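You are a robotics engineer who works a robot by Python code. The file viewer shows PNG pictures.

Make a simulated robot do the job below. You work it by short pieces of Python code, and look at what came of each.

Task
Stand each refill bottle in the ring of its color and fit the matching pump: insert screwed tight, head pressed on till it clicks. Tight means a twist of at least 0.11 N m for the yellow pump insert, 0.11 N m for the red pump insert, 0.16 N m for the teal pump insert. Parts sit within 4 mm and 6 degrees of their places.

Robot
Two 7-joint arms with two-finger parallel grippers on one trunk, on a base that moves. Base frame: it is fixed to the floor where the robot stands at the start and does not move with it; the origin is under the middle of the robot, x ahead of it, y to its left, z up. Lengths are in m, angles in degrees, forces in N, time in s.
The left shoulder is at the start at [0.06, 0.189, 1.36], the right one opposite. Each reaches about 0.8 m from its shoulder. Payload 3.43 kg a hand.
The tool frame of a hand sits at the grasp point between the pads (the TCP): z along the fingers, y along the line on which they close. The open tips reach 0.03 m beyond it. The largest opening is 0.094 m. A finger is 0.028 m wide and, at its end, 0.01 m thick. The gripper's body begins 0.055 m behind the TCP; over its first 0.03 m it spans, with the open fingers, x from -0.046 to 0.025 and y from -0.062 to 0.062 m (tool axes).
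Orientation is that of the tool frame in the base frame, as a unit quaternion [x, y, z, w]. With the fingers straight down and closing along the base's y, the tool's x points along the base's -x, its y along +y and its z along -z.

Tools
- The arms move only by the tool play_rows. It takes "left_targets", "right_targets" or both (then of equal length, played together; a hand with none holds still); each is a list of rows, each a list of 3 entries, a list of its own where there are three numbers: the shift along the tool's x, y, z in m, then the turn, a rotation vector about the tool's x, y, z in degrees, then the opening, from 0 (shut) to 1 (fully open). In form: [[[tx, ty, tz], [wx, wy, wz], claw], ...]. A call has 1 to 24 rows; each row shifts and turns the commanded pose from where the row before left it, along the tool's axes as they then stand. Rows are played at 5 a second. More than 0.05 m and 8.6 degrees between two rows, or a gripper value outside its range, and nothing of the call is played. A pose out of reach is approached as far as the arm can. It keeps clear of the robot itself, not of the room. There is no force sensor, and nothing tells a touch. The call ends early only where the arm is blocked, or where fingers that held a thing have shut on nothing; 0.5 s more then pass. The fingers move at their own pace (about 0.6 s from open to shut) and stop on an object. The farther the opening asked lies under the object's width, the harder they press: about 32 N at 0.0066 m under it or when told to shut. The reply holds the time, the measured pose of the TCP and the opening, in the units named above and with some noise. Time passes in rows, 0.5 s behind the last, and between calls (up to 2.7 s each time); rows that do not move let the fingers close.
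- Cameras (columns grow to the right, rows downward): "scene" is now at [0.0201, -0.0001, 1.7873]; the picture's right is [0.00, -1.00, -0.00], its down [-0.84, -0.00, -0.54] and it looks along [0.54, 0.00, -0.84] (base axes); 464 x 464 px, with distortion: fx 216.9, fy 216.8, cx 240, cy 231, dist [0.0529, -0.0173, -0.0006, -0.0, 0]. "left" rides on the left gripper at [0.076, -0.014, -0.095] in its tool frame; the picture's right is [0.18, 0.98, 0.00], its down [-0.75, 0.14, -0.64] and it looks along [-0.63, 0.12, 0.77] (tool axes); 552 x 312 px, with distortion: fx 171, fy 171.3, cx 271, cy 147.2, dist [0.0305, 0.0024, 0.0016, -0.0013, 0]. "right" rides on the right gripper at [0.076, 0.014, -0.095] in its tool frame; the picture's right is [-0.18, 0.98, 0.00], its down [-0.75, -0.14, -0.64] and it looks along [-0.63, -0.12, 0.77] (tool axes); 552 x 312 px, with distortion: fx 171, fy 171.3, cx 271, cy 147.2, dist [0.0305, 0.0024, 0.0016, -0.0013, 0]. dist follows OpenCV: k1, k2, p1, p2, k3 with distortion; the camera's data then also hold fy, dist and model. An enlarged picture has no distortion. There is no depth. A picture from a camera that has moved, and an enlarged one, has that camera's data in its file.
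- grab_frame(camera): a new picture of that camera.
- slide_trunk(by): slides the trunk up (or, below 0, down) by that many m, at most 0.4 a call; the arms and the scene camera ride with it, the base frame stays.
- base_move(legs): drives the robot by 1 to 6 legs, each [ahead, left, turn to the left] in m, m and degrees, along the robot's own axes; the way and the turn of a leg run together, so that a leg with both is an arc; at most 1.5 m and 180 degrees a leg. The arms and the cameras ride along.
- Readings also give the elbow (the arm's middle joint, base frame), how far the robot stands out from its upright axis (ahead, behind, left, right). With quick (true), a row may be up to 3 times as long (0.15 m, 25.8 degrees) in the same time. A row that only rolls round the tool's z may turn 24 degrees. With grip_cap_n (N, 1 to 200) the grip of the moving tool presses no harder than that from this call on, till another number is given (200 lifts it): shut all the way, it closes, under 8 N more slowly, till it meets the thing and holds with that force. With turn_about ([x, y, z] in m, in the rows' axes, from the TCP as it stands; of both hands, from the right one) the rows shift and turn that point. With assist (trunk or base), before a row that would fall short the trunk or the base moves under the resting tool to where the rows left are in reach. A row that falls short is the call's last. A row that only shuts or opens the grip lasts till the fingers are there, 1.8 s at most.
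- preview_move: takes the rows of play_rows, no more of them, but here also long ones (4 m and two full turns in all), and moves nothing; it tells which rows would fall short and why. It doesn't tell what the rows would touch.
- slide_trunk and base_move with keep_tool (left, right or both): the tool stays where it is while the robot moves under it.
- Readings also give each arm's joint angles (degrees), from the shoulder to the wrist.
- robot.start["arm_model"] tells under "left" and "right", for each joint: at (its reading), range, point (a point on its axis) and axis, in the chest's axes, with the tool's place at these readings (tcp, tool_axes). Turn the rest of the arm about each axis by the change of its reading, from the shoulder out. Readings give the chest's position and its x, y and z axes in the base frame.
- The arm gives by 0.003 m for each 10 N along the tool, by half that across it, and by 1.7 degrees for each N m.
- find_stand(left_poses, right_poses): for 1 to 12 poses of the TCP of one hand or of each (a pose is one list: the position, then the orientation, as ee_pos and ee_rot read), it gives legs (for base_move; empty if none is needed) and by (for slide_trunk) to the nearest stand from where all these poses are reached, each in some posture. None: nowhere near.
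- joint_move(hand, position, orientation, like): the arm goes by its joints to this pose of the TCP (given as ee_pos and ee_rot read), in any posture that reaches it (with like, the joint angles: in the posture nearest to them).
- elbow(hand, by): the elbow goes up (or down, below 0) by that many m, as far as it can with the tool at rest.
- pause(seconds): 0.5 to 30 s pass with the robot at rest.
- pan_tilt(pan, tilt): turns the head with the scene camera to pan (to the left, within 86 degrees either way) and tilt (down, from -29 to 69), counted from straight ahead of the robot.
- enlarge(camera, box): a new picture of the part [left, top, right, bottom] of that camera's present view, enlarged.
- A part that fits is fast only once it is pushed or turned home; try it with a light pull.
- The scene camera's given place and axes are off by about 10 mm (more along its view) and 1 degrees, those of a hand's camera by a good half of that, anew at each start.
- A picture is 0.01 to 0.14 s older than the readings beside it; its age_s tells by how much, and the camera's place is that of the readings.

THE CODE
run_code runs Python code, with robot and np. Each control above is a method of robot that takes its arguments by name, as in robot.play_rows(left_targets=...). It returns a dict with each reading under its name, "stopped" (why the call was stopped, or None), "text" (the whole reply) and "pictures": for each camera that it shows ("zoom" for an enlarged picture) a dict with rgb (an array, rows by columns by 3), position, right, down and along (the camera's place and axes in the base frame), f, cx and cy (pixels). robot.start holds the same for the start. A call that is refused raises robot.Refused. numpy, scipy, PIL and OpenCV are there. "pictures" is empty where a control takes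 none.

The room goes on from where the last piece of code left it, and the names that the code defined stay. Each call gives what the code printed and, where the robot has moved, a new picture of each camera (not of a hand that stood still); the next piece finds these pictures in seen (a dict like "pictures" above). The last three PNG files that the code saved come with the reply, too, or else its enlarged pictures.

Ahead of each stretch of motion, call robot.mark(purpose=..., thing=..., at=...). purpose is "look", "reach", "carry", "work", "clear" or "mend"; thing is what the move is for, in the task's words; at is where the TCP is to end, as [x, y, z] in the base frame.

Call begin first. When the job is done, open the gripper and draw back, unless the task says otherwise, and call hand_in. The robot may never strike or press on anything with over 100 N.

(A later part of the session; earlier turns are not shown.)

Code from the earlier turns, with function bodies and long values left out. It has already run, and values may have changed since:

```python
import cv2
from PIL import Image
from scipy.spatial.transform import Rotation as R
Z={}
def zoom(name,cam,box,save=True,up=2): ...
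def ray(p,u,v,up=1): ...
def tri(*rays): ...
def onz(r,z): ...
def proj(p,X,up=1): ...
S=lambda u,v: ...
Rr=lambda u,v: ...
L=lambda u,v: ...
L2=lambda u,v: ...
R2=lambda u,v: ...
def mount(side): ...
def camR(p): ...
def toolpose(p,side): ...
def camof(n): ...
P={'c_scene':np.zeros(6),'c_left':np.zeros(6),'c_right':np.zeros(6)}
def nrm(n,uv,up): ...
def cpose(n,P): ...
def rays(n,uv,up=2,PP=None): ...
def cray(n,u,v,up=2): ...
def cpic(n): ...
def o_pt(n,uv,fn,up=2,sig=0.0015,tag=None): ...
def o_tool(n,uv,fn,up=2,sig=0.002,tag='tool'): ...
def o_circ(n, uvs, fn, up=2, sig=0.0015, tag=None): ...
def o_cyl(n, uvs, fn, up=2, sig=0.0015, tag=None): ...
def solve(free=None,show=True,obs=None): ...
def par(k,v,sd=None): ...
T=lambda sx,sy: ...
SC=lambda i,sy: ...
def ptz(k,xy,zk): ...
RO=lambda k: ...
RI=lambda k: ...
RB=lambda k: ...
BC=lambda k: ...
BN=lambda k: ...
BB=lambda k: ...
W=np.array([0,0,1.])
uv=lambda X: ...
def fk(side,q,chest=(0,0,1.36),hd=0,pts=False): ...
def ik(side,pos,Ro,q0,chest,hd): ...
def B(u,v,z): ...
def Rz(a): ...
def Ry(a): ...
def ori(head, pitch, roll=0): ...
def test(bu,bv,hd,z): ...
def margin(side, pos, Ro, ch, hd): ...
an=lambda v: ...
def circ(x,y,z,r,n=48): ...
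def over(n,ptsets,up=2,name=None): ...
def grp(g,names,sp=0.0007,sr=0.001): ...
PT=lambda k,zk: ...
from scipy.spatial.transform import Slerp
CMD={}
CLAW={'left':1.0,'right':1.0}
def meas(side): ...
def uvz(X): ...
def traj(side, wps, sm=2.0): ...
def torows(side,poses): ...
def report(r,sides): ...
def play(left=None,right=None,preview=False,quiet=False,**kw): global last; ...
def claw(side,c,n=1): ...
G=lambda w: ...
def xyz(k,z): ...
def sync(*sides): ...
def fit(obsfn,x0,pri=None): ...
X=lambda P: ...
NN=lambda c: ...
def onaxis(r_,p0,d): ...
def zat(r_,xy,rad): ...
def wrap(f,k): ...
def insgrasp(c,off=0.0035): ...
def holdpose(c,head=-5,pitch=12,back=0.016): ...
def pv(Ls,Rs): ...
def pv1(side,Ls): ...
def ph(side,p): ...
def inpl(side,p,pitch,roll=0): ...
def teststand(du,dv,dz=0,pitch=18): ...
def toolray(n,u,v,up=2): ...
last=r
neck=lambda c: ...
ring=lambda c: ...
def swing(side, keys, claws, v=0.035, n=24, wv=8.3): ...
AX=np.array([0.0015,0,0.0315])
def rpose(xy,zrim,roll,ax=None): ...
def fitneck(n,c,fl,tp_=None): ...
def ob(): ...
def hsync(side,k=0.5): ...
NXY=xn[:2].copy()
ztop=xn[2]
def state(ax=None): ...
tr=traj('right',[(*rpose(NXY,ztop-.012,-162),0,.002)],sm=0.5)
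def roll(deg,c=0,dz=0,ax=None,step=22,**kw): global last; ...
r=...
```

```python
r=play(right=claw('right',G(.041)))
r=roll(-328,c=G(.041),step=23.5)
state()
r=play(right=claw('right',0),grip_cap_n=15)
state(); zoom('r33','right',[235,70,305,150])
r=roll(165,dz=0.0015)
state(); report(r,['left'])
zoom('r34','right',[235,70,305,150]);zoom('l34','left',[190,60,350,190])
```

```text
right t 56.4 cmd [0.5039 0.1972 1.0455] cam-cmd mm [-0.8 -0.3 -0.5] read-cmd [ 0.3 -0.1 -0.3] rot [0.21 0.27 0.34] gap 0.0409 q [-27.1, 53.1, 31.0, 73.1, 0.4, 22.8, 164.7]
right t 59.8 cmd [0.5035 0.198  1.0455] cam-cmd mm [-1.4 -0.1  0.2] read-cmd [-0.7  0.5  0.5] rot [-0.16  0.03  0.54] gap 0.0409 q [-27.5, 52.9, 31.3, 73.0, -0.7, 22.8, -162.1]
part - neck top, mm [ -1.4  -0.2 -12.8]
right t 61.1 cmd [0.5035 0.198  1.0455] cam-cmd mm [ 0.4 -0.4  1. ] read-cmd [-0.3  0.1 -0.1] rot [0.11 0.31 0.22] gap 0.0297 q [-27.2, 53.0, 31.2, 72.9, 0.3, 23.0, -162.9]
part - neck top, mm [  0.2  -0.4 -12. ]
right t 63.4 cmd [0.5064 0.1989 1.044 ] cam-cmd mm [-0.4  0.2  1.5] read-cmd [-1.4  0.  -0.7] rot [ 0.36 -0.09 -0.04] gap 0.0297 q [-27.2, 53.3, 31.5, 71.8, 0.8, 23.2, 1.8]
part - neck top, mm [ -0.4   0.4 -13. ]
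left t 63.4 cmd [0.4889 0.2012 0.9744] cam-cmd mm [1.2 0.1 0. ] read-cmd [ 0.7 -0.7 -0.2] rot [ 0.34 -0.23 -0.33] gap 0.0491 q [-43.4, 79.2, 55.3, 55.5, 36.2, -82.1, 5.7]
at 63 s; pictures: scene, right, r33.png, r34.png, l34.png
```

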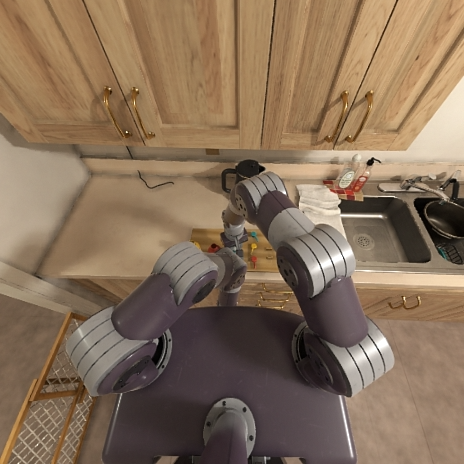

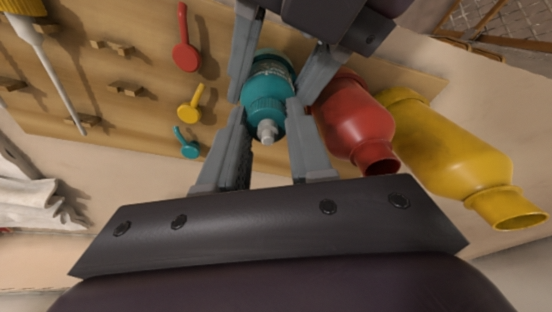

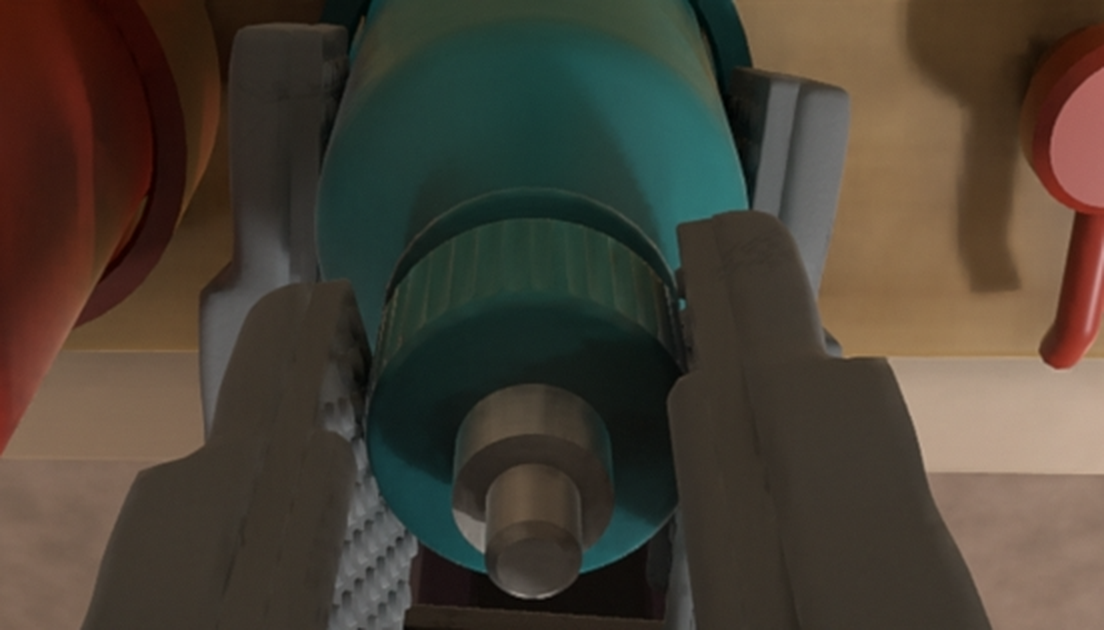

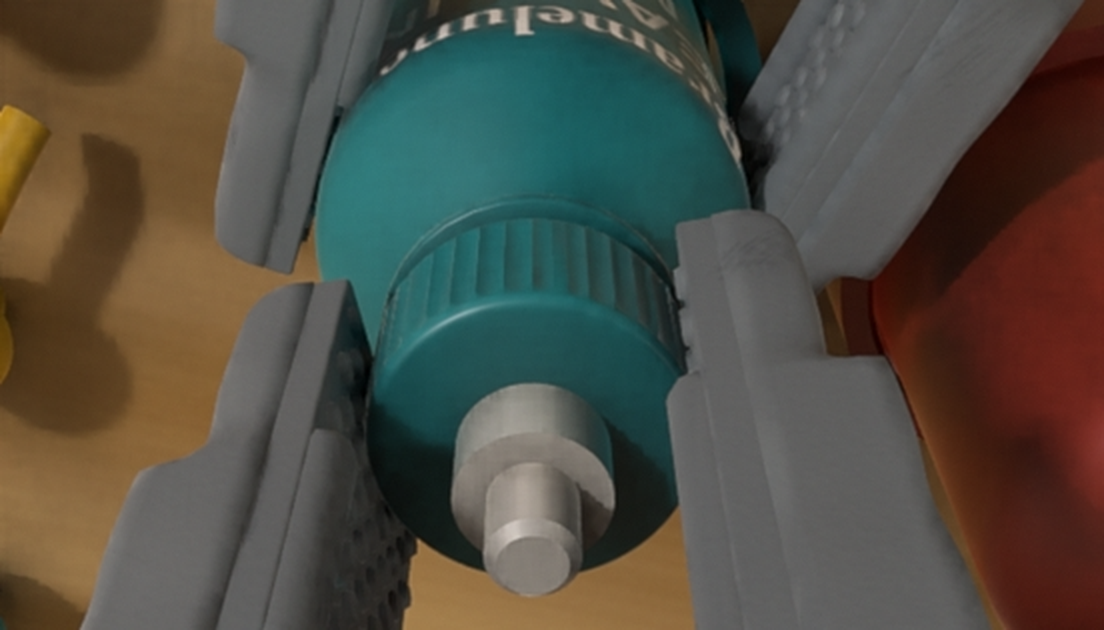

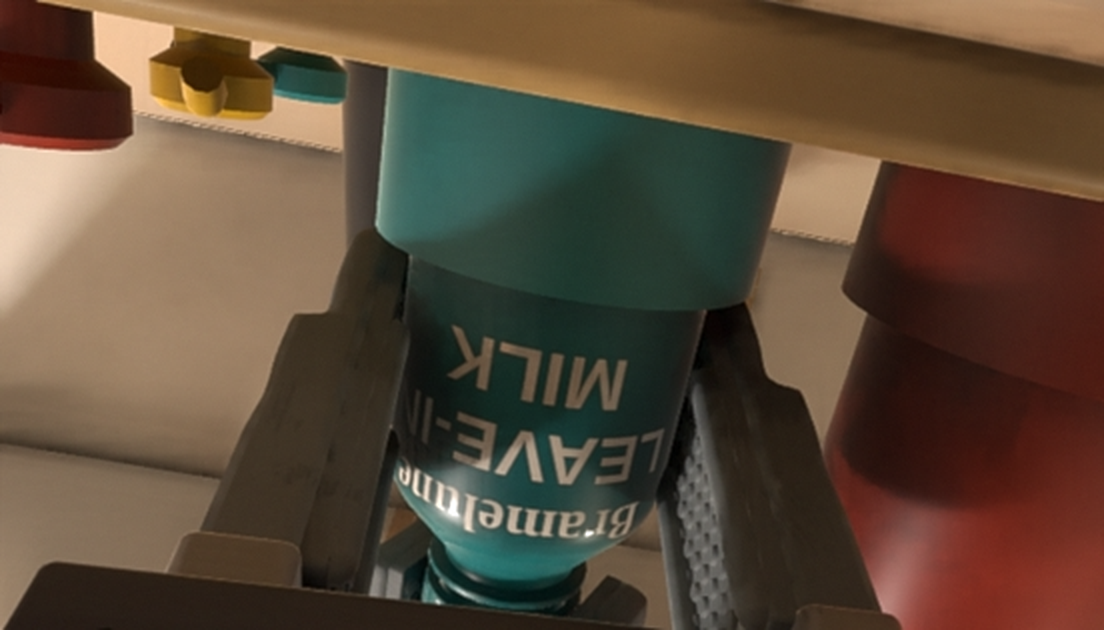

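```python
def ribs(n,row=(238,272),cols=(450,630)):
    g=Z[n]['rgb'].astype(float).mean(2); g=cv2.resize(g,None,fx=2,fy=2,interpolation=cv2.INTER_CUBIC)
    return g[row[0]:row[1],cols[0]:cols[1]].mean(0)
def strip(names,box=(400,160,680,320),out='strip.png'):
    ims=[]
    for n in names:
        im=Image.fromarray(Z[n]['rgb']); im=im.resize((im.width*2,im.height*2),Image.LANCZOS).crop(box); a=np.array(im).astype(float).mean(2)
        a=a/cv2.GaussianBlur(a,(0,0),10); a=np.clip(128+(a-1)*500,0,255).astype(np.uint8); ims.append(cv2.resize(a,None,fx=3,fy=1.5))
    Image.fromarray(np.vstack(ims)).save(out)
r=roll(75,dz=0.0003,step=18)
state(); report(r,['left'])
zoom('r35','right',[235,70,305,150]);zoom('l35','left',[190,60,350,190])
strip(['r33','r34','r35'])
```

```text
right t 65.0 cmd [0.506  0.1971 1.0437] cam-cmd mm [-0.8  0.   0.5] read-cmd [1.5 0.7 0.8] rot [-0.01 -0.23  0.69] gap 0.0298 q [-27.1, 53.0, 32.0, 71.8, -0.1, 23.0, 76.9]
part - neck top, mm [ -0.7  -0.  -14.3]
left t 65.0 cmd [0.4889 0.2012 0.9744] cam-cmd mm [ 0.3 -2.1  0.3] read-cmd [ 2. -2.  1.] rot [ 0.59 -0.25 -0.82] gap 0.0488 q [-43.1, 79.2, 55.3, 55.5, 35.6, -82.3, 5.3]
at 65 s; pictures: scene, right, r35.png, l35.png, strip.png
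```

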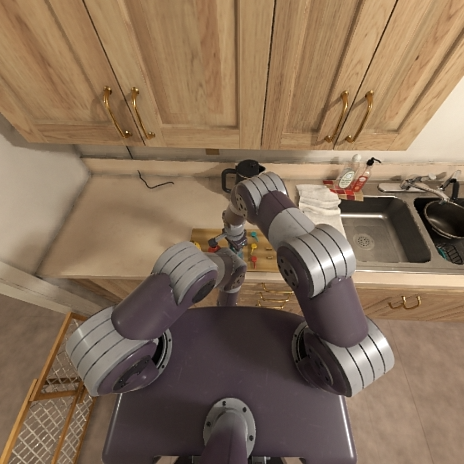

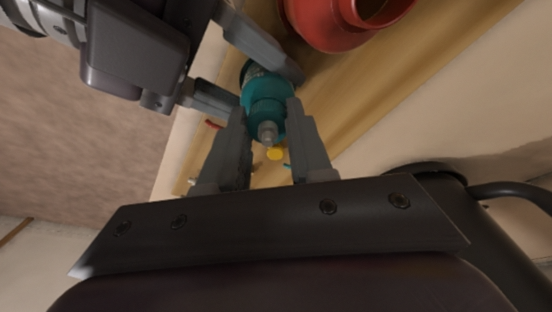

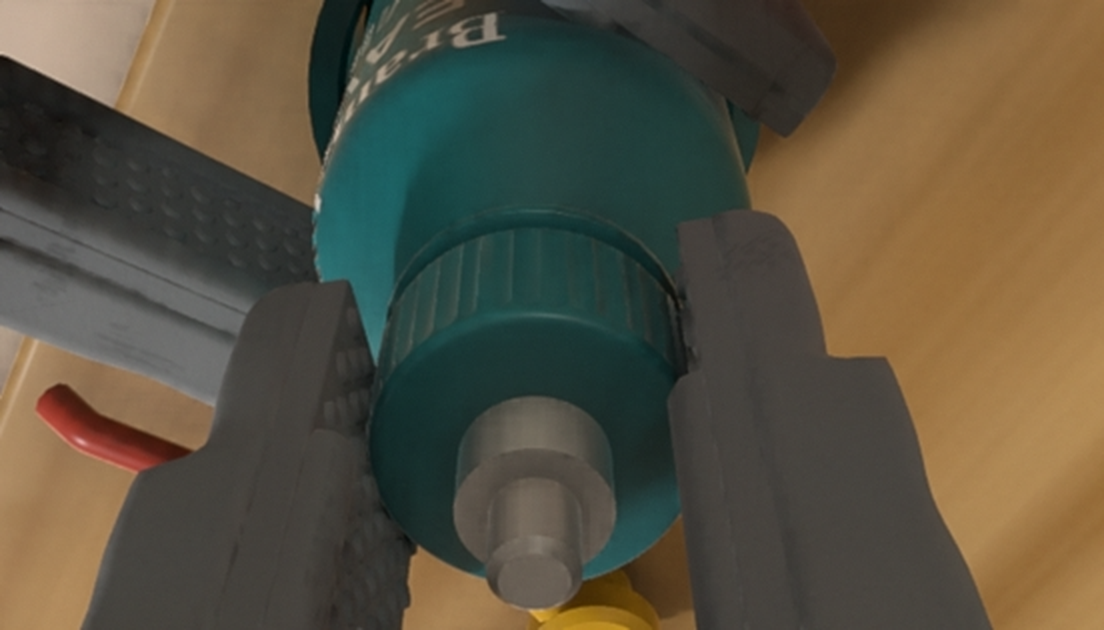

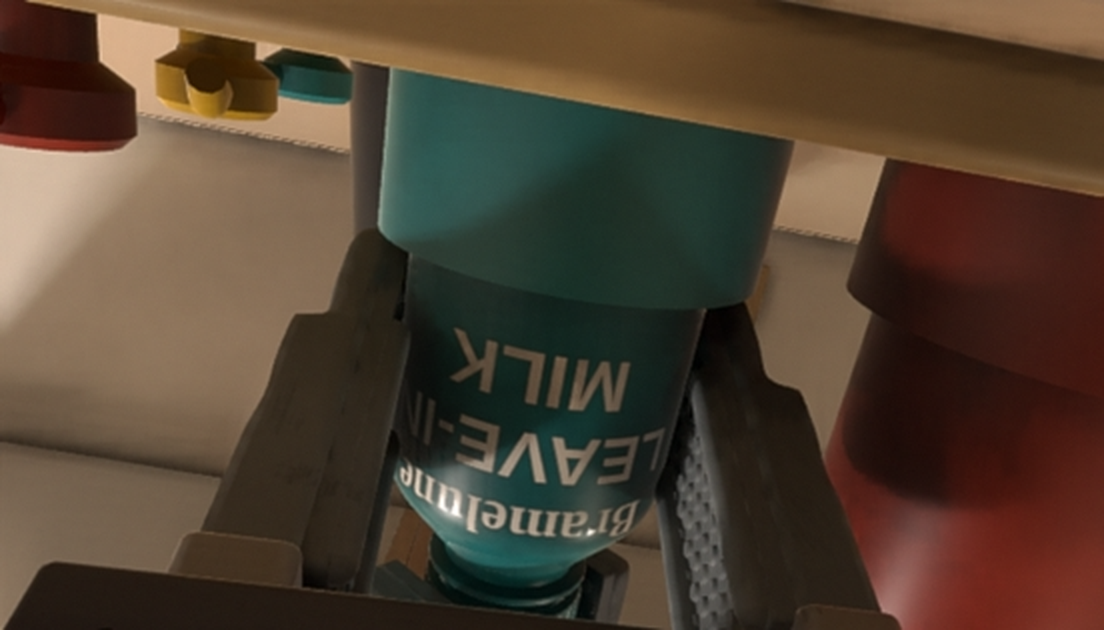

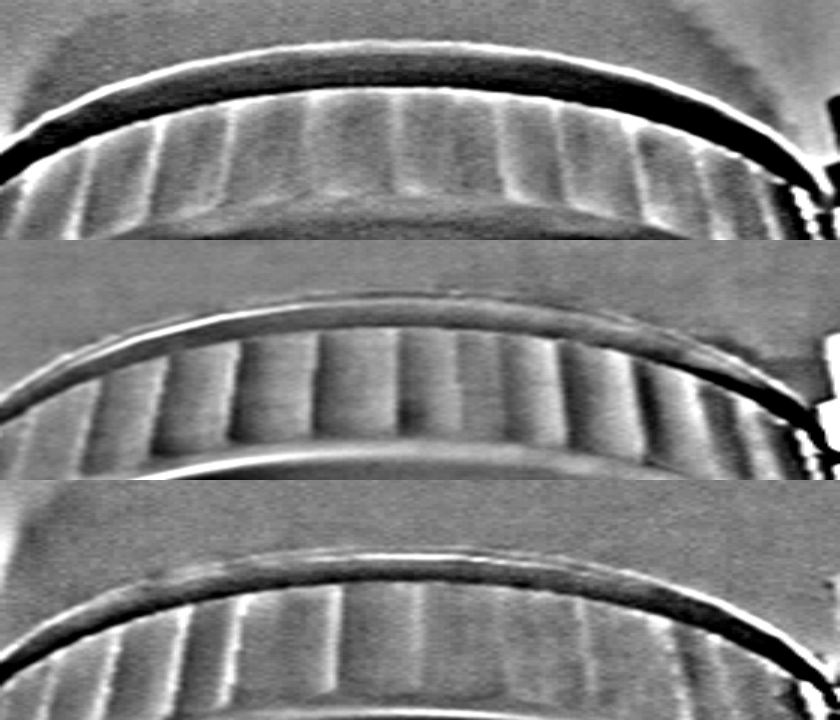

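```python
spout={}
for c,(n,u,v) in {'T':('s16',321,274),'Y':('s16',244,436),'R':('s16',302,609)}.items():
    d=uv(onz(cray(n,u,v),0.936)[:2]-P['h'+c]); spout[c]=np.degrees(np.arctan2(-d[1],-d[0])); print(c,d,spout[c])
robot.mark(purpose='clear',thing='teal pump insert',at=(CMD['right'][0]+W*.045).tolist())
r=play(right=claw('right',G(.042))); report(r,['left'])
zoom('r36','right',[235,70,305,150])
ZHG=P['zt'][0]+0.0355
Oh=ori(spout['T'],90); hg=xyz('hT',ZHG); p0,R0=CMD['right']
sl=Slerp([0,1],R.from_matrix([R0,Oh]))
tr=traj('right',[(p0+W*.048,sl(.15).as_matrix(),None,.018),(hg+W*.09,sl(.8).as_matrix(),None,.03),(hg+W*.028,Oh,G(.042),.022)])
play(right=tr,preview=True)
robot.mark(purpose='reach',thing='teal pump head',at=hg.tolist())
r=play(right=tr); report(r,['left'])
zoom('r37','right',[225,55,315,135])
```

```text
T [-0.0342 -0.0195] 29.690726512016813
Y [-0.038   0.0139] -20.091987728590247
R [-0.0399 -0.0036] 5.155584317406233
right t 65.6 cmd [0.506  0.1971 1.0437] cam-cmd mm [ 0.8 -0.3 -0.5] read-cmd [-0.7  1.  -1. ] rot [0.02 0.03 0.09] gap 0.0419 q [-27.1, 53.2, 31.9, 71.6, 0.0, 23.0, 77.3]
left t 65.6 cmd [0.4889 0.2012 0.9744] cam-cmd mm [ 0.7 -0.1  1.1] read-cmd [ 1.1 -0.3  0.5] rot [ 0.38 -0.16 -0.06] gap 0.0488 q [-43.4, 79.0, 55.3, 55.6, 36.4, -82.0, 5.8]
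every row is in reach
right t 68.9 cmd [0.6308 0.1143 0.9882] cam-cmd mm [-0.2 -1.   0.4] read-cmd [ 0.3 -0.8  0.6] rot [0.16 0.04 0.15] gap 0.0419 q [-12.4, 83.3, 14.2, 40.8, 0.1, 41.6, -17.0]
left t 68.9 cmd [0.4889 0.2012 0.9744] cam-cmd mm [ 0.7 -0.5  1.1] read-cmd [ 1.2 -0.8  0.5] rot [ 0.39 -0.16 -0.12] gap 0.0488 q [-43.4, 79.0, 55.4, 55.6, 36.4, -82.1, 5.8]
at 69 s; pictures: scene, right, r36.png, r37.png
```

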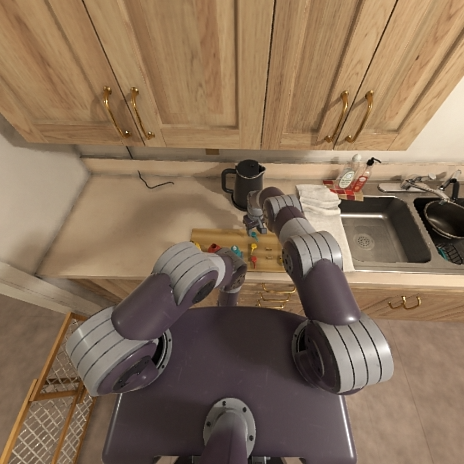

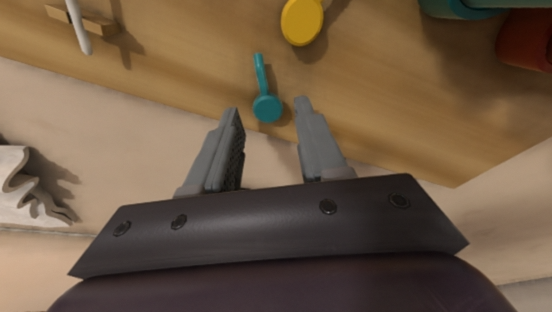

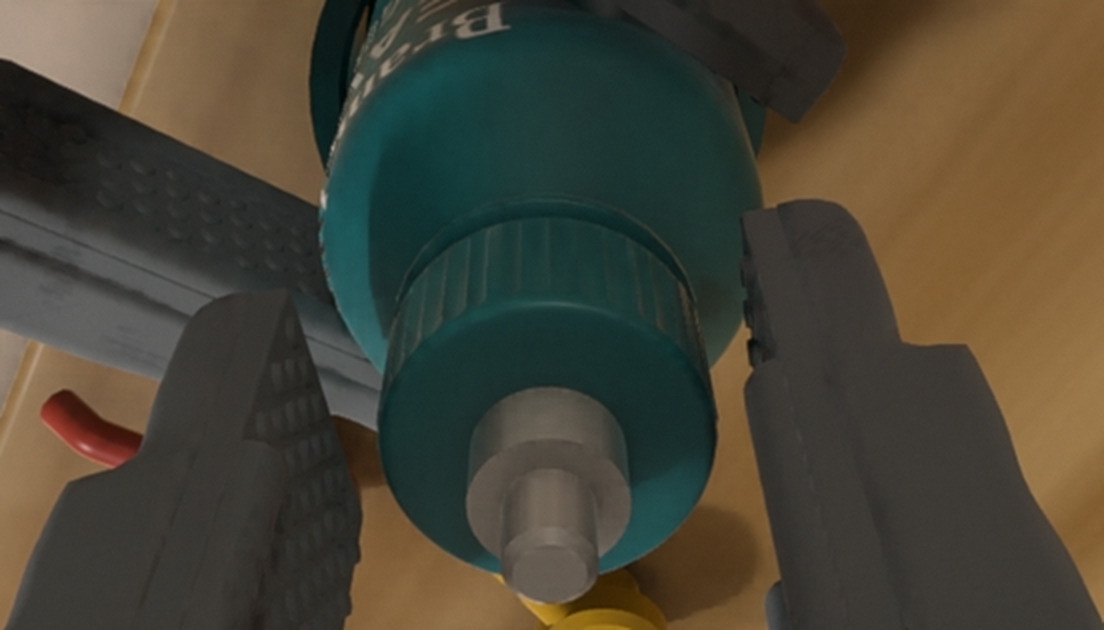

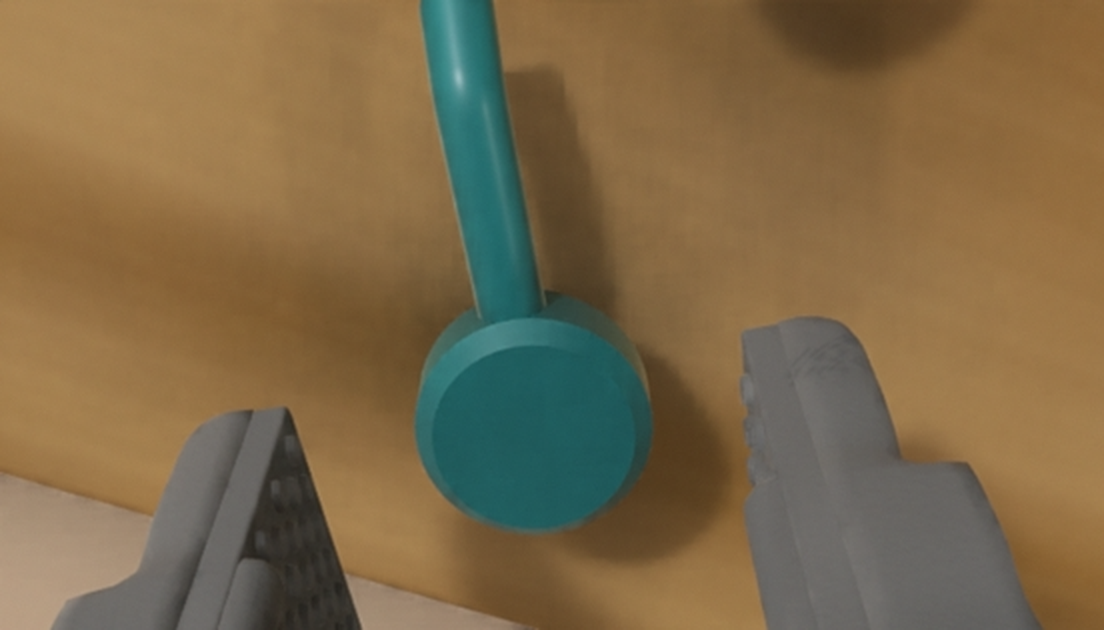

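```python
h=onz(cray('r37',533,434),P['zh'][0]); print('head',uvz(h),'model',uv(P['hT']))
st=onz(cray('r36',550,571),1.0462); print('stem',uvz(st),'neck',uv(NXY))
hsync('right'); hg=np.r_[h[:2],ZHG]
tr=traj('right',[(hg,Oh,G(.038),.009)],sm=1.5)+[(hg,Oh,0)]
r=play(right=tr,grip_cap_n=200)
HG=meas('right')
zoom('r38','right',[235,60,305,155])
```

```text
head [0.6313 0.1132 0.9453] model [0.6308 0.1143]
stem [0.5073 0.1984 1.0462] neck [0.505  0.1983]
right t 70.7 cmd [0.6313 0.1132 0.9602] cam-cmd mm [1.  0.3 0.6] read-cmd [0.4 0.4 0.1] rot [ 0.11 -0.28  0.24] gap 0.0246 q [-12.2, 90.4, 11.5, 35.6, 0.0, 42.1, -17.0]
at 71 s; pictures: scene, right, r38.png
```

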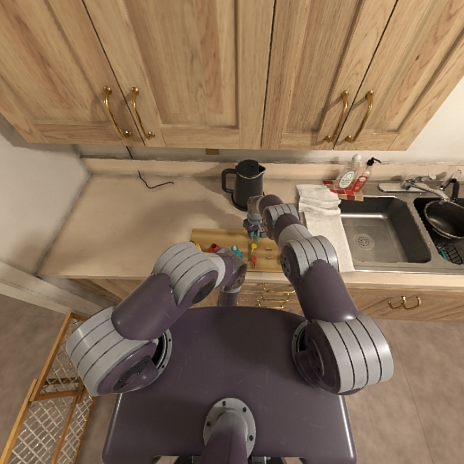

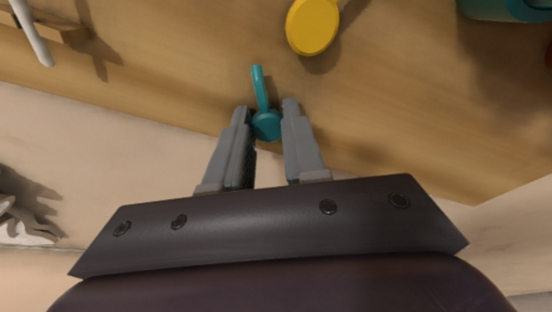

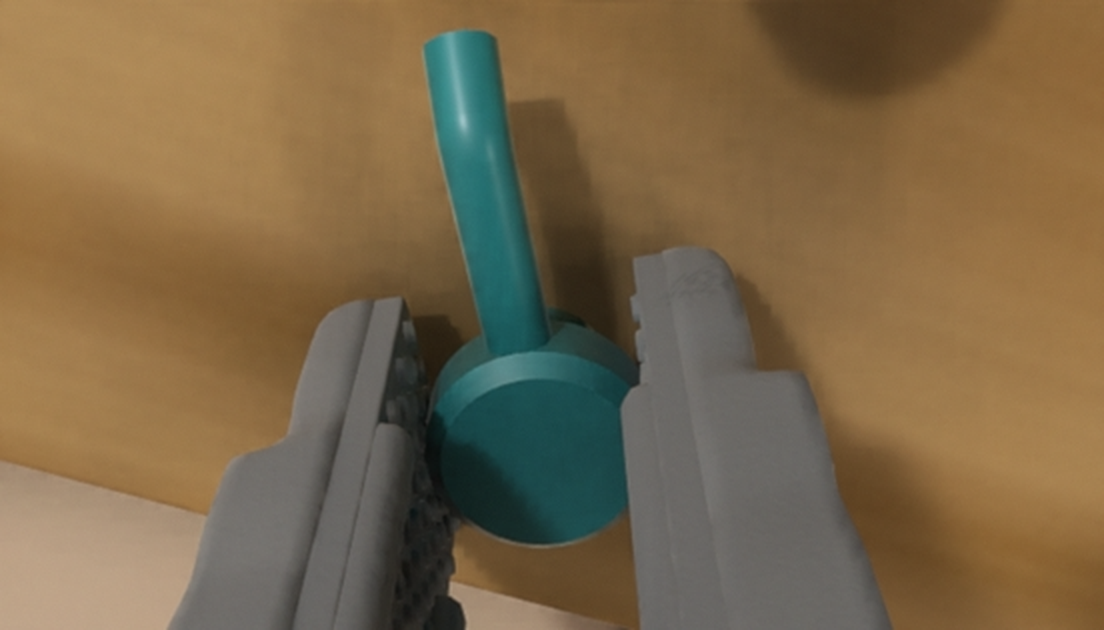

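```python
zt_=HG[0][2]-P['zh'][0]; ht=onz(toolray('r38',540,461),zt_); print(ht)
HX=np.array([ht[0],ht[1],zt_+0.0206])
SXY=(st[:2]+NXY)/2; zs=1.0462
hv=np.r_[SXY,zs+0.022]-Oh@HX; p0=CMD['right'][0]
tr=traj('right',[(p0+W*.06,None,0,.025),((p0*.55+hv*.45)*[1,1,0]+W*(hv[2]+.008),None,0,.03),(hv+W*.008,None,0,.025),(hv,None,0,.01)])
robot.mark(purpose='carry',thing='teal pump head',at=(hv-W*.03).tolist())
r=play(right=tr); report(r,['left'])
zoom('r39','right',[235,60,305,155]);zoom('s39','scene',[200,205,278,283])
```

```text
[-0.0016 -0.0001  0.0155]
right t 73.7 cmd [0.5047 0.1976 1.1043] cam-cmd mm [ 0.9 -0.6 -1.3] read-cmd [-0.8 -0.7 -1.7] rot [ 0.05 -0.14  0.16] gap 0.0246 q [-27.2, 43.1, 32.0, 77.6, 0.0, 27.3, -2.0]
left t 73.7 cmd [0.4889 0.2012 0.9744] cam-cmd mm [ 0.7 -0.3  1.1] read-cmd [ 1.2 -0.5  0.5] rot [ 0.39 -0.15 -0.1 ] gap 0.0488 q [-43.4, 79.0, 55.3, 55.6, 36.3, -82.0, 5.7]
at 74 s; pictures: scene, right, r39.png, s39.png
```

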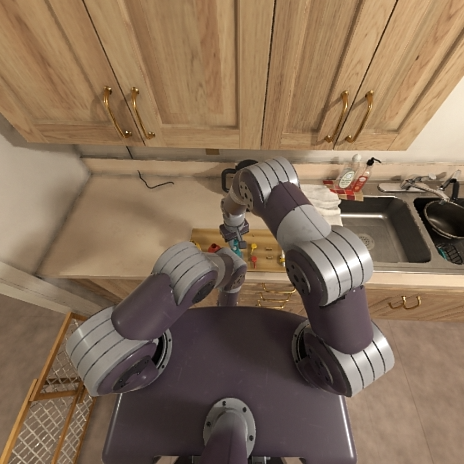

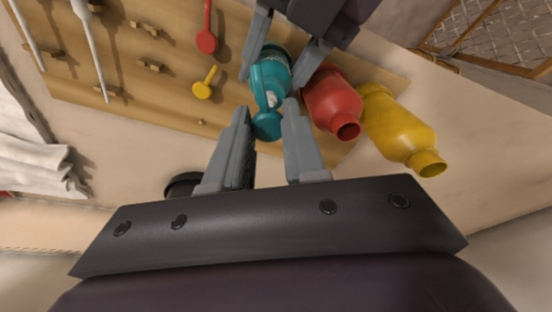

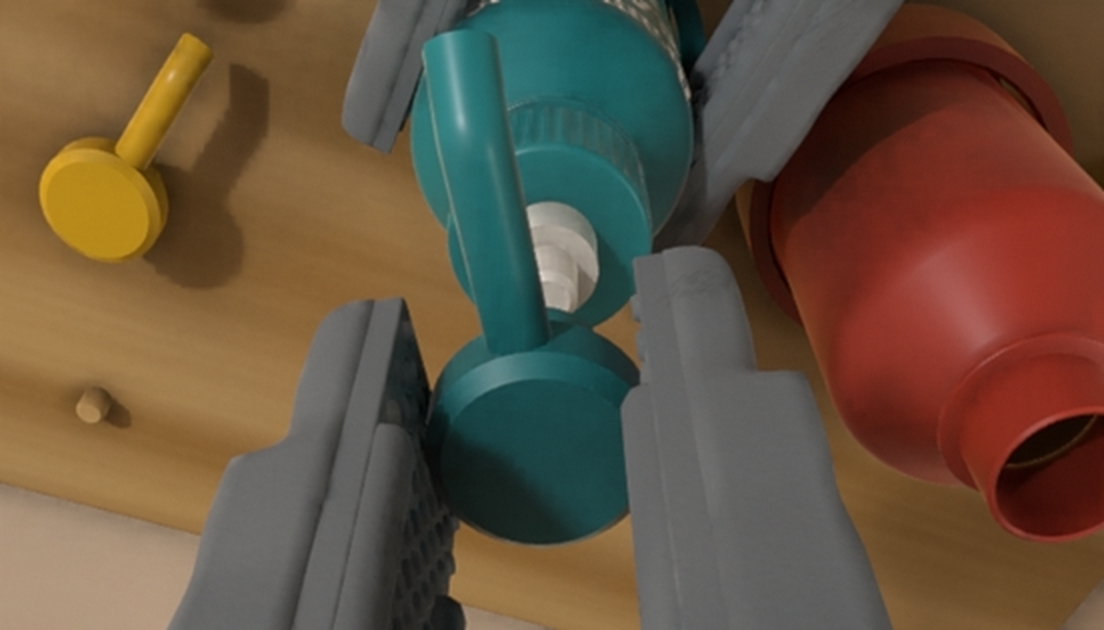

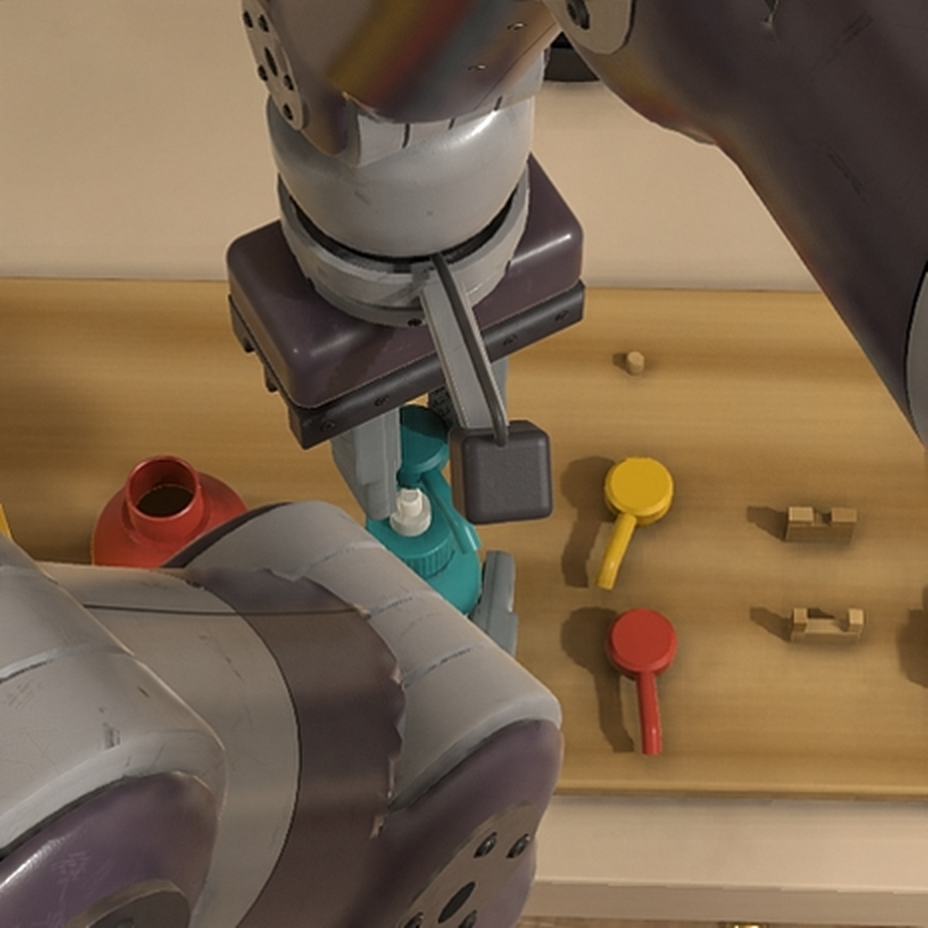

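```python
def fitstem(n,bt,bb,ct=None,sc=None):
    def ob():
        o_circ(n,bt,lambda P:(P['_x'][0],P['_x'][1],P['_x'][2]-0.0086,0.007),sig=.001)
        o_circ(n,bb,lambda P:(P['_x'][0],P['_x'][1],P['_x'][2]-0.017,0.007),sig=.001)
        if ct: o_circ(n,ct,lambda P:(P['_x'][0],P['_x'][1],P['_x'][2]-0.018,0.0151),sig=.002)
        if sc: o_pt(sc[0],sc[1],lambda P:P['_x'],sig=.002)
    return fit(ob,[*SXY,zs],[.005,.005,.001])
xs=fitstem('r39',[(599,268),(552,223)],[(550,201)],[(651,235),(447,232),(590,325)],('s39',(408,495)))
tp,Rt=meas('right'); print('stem',uvz(xs),'in tool',(Rt.T@(xs-tp)).round(4),'head',HX)
print('scene: head top',uvz(onz(cray('s39',417,428),tp[2]-0.0155)),'stem',uvz(onz(cray('s39',408,495),zs)),'model head',uvz(tp+Rt@HX))
```

```text
_x [0.5438 0.0381 1.0464] +- [0.4 0.2 0.9]
rms 0.5187272437414285
stem [0.5075 0.1991 1.0464] in tool [-0.0025  0.0009  0.0566] head [-0.0016     -0.0001      0.03610377]
scene: head top [0.5087 0.1959 1.0875] stem [0.5062 0.1996 1.0462] model head [0.5072 0.1978 1.0669]
at 74 s; pictures: none, as the robot has not moved
```

```python
hsync('right',0.7)
SXY=xs[:2].copy(); zs=xs[2]
hpos=lambda dz:np.r_[SXY,zs+dz]-Oh@HX
def hstate():
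    p,Ro=meas('right'); print('socket - stem tip, mm',(uvz(p+Ro@HX-np.r_[SXY,zs])*1000).round(1))
tr=traj('right',[(hpos(.005),Oh,0,.007),(hpos(-.004),Oh,0,.003)],sm=1)
r=play(right=tr); hstate(); report(r,['left'])
zoom('r40','right',[235,60,305,155]);zoom('s40','scene',[200,205,278,283])
```

```text
right t 75.4 cmd [0.5061 0.1984 1.0785] cam-cmd mm [-0.9  0.7  2. ] read-cmd [-1.   1.1  2.7] rot [0.   0.03 0.22] gap 0.0246 q [-27.3, 47.0, 32.1, 75.0, 0.0, 25.9, -2.0]
socket - stem tip, mm [-0.9  0.7 -2. ]
left t 75.4 cmd [0.4889 0.2012 0.9744] cam-cmd mm [0.1 0.3 0.8] read-cmd [ 1.1 -0.3  0.5] rot [ 0.31  0.1  -0.15] gap 0.0488 q [-43.3, 79.0, 55.3, 55.6, 36.2, -81.9, 5.8]
at 75 s; pictures: scene, right, r40.png, s40.png
```

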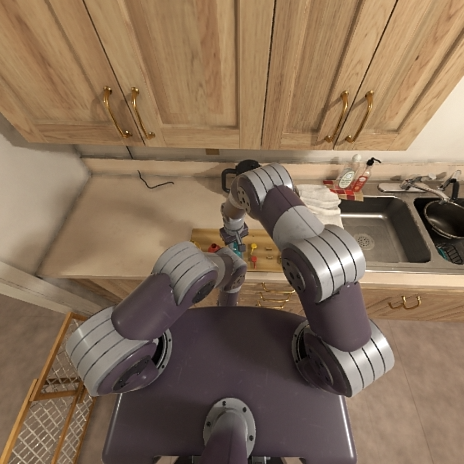

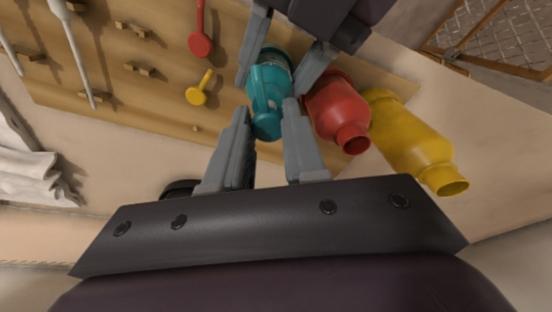

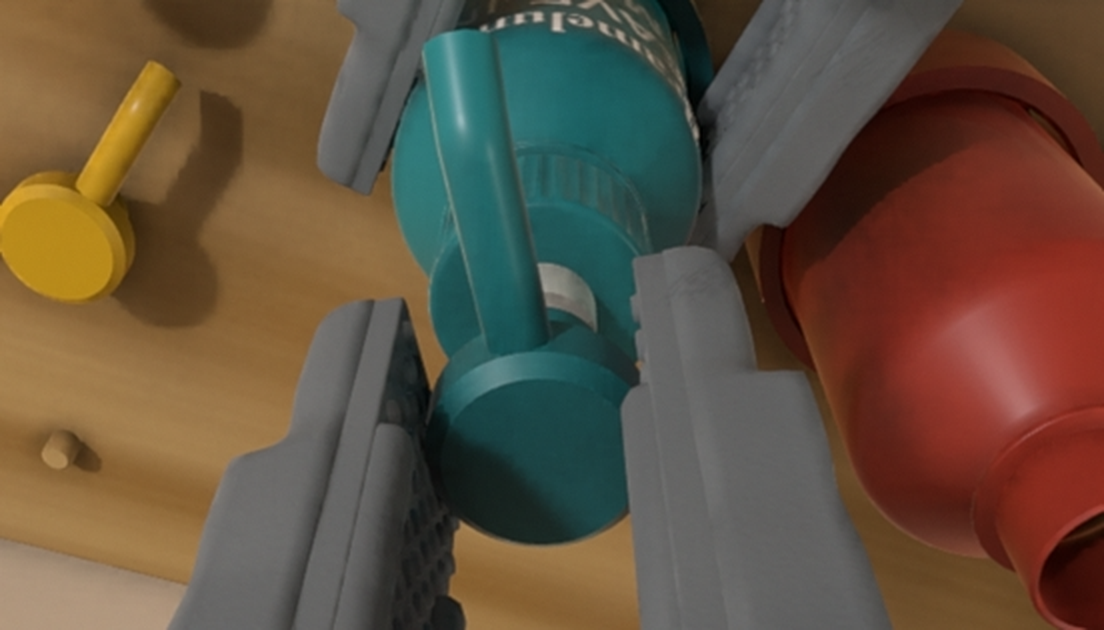

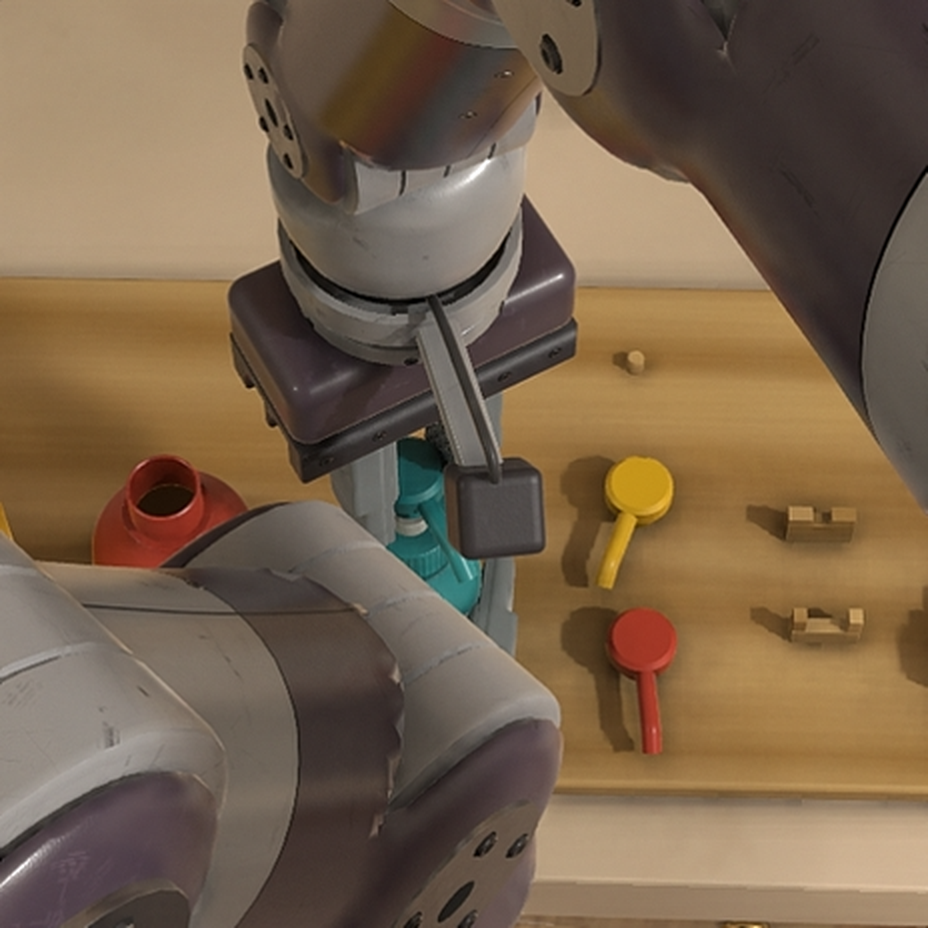

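```python
xs2=fitstem('r40',[(545,292),(588,318)],[(545,263),(580,279)],[(429,300)])
tp,Rt=meas('right'); e=(Rt.T@(xs2-tp))-HX; print('stem-socket in tool',e.round(4))
assert np.linalg.norm(e[:2])<0.002
robot.mark(purpose='work',thing='teal pump head',at=hpos(-.0086).tolist())
r=play(right=traj('right',[(hpos(-.012),Oh,0,.003)],sm=0.5)); hstate(); report(r,['left'])
zoom('r41','right',[235,60,305,155]);zoom('s41','scene',[200,205,278,283])
```

```text
_x [0.5433 0.0389 1.0463] +- [0.4 0.2 0.9]
rms 0.1522599003358552
stem-socket in tool [-0.0001 -0.0002 -0.002 ]
right t 76.4 cmd [0.5061 0.1984 1.0705] cam-cmd mm [-0.2  0.9  4.6] read-cmd [-0.8 -0.   5.3] rot [ 0.06 -0.14  0.11] gap 0.0246 q [-27.3, 48.0, 32.2, 74.3, 0.0, 25.4, -1.9]
socket - stem tip, mm [-0.1  0.9 -7.4]
left t 76.4 cmd [0.4889 0.2012 0.9744] cam-cmd mm [0.2 0.4 0.7] read-cmd [ 1.2 -0.3  0.4] rot [ 0.17  0.11 -0.14] gap 0.0488 q [-43.2, 79.1, 55.3, 55.5, 36.1, -81.8, 5.9]
at 76 s; pictures: scene, right, r41.png, s41.png
```

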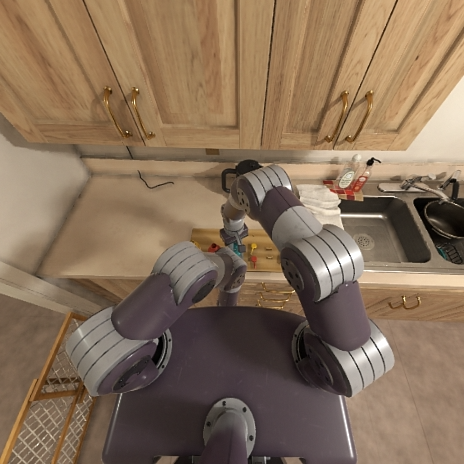

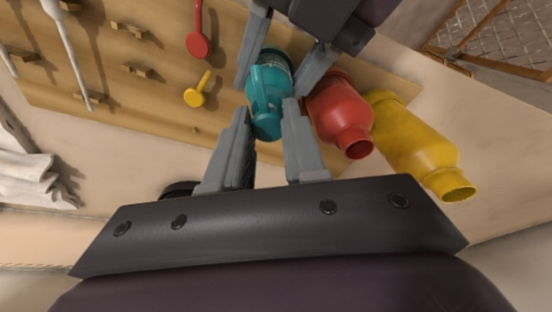

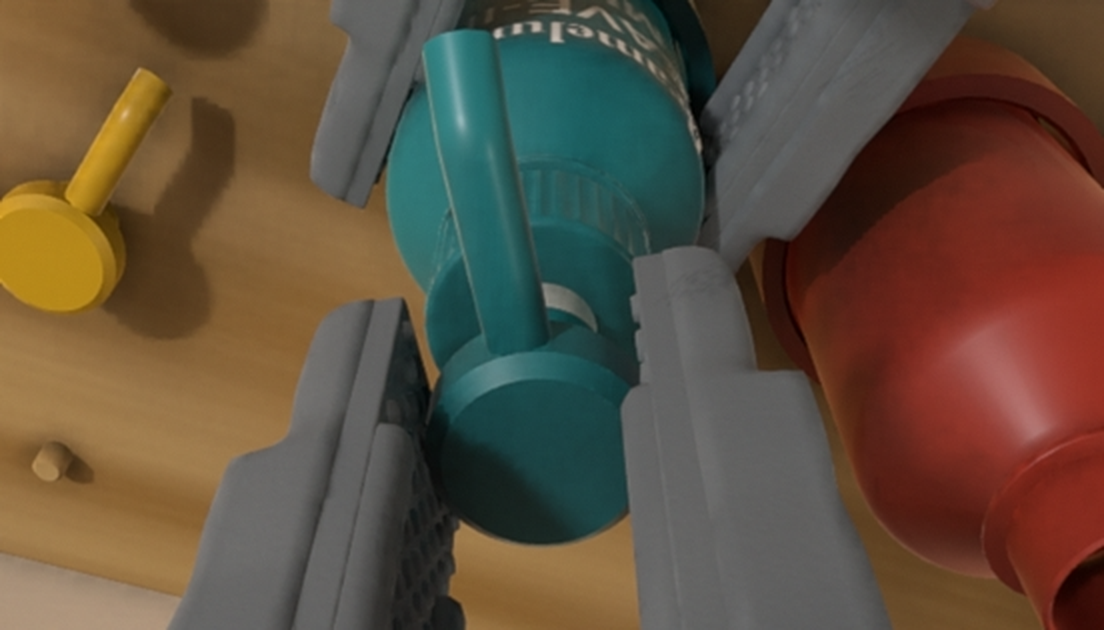

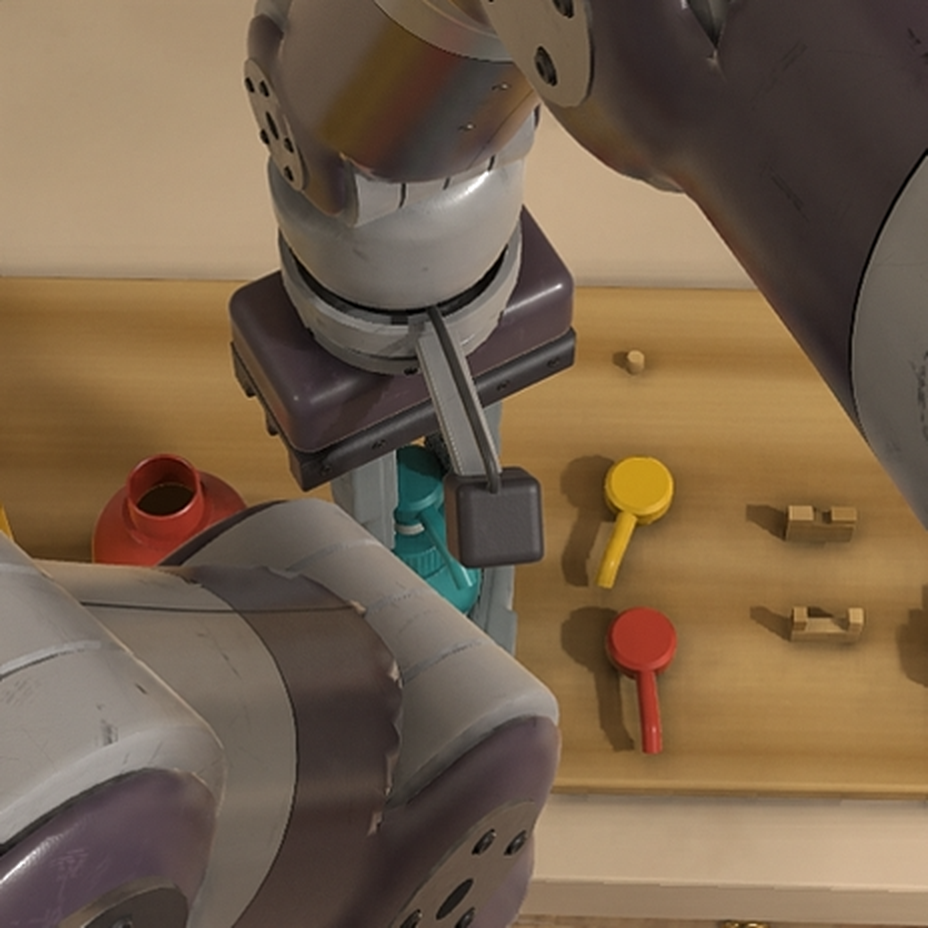

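```python
r=play(right=traj('right',[(hpos(-.019),Oh,0,.003)],sm=0.5)); hstate(); report(r,['left'])
zoom('r42','right',[235,60,305,155]);zoom('s42','scene',[200,205,278,283])
```

```text
right t 77.1 cmd [0.5061 0.1984 1.0635] cam-cmd mm [-0.3  1.3 11.3] read-cmd [-0.8  0.5 12. ] rot [ 0.05 -0.2   0.11] gap 0.0246 q [-27.3, 48.4, 32.0, 73.9, -0.1, 25.6, -1.9]
socket - stem tip, mm [-0.2  1.3 -7.7]
left t 77.1 cmd [0.4889 0.2012 0.9744] cam-cmd mm [ 1.3 -1.  -0.1] read-cmd [ 1.1 -0.1  0.2] rot [-0.16  0.   -0.16] gap 0.0488 q [-42.9, 79.4, 55.1, 55.2, 35.9, -81.7, 6.0]
at 77 s; pictures: scene, r42.png, s42.png
```

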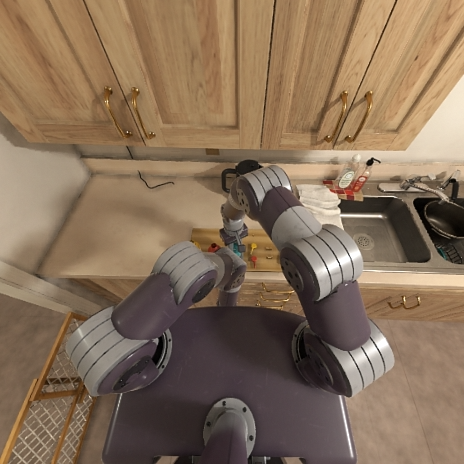

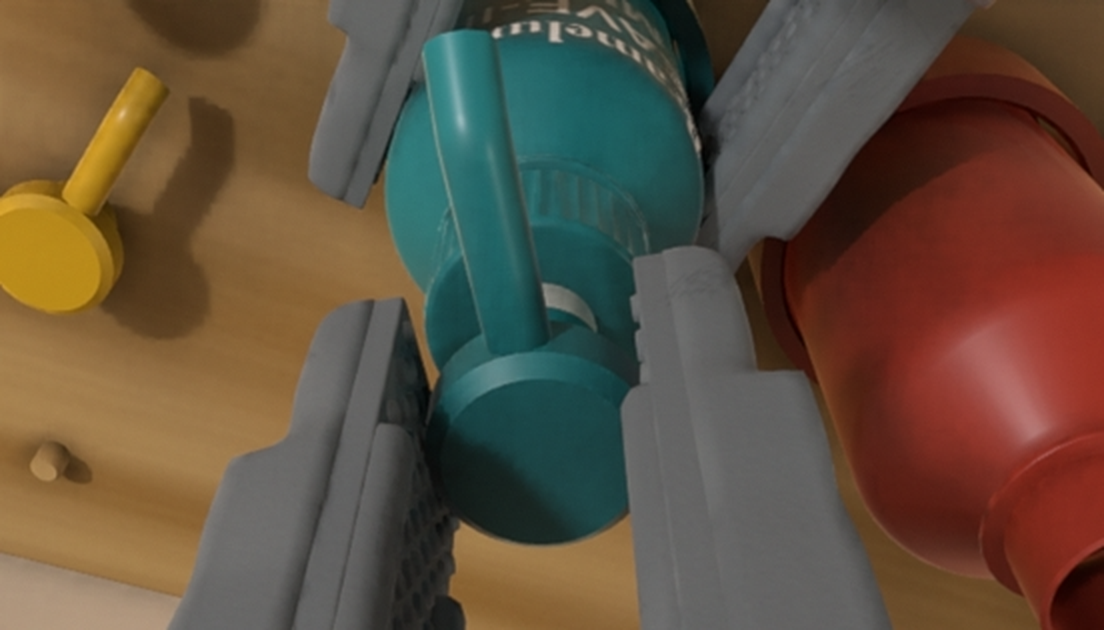

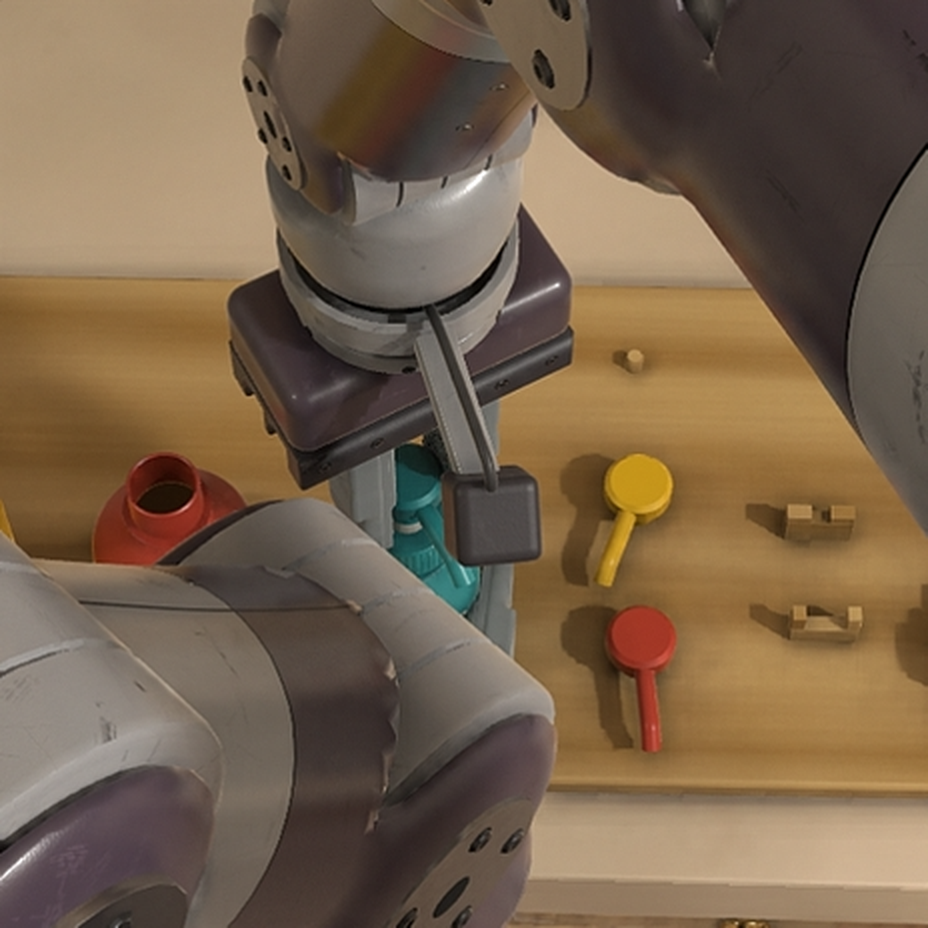

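```python
r=play(right=traj('right',[(hpos(-.008),Oh,0,.006),(hpos(-.0045),Oh,0,.002)],sm=0.5)); hstate(); report(r,['left'])
zoom('r43','right',[235,60,305,155]);zoom('s43','scene',[200,205,278,283])
```

```text
right t 78.4 cmd [0.5061 0.1984 1.078 ] cam-cmd mm [-2.1 -0.5 -1.9] read-cmd [-1.6  1.2 -0.8] rot [ 0.   -0.01  0.15] gap 0.0246 q [-27.3, 47.3, 32.3, 74.9, -0.1, 25.4, -1.8]
socket - stem tip, mm [-2.1 -0.5 -6.4]
left t 78.4 cmd [0.4889 0.2012 0.9744] cam-cmd mm [1.1 0.  2.5] read-cmd [ 2.  -1.1  3.5] rot [ 0.24 -0.4  -0.22] gap 0.0488 q [-43.5, 78.8, 55.5, 55.7, 36.4, -82.3, 5.9]
at 78 s; pictures: scene, r43.png, s43.png
```

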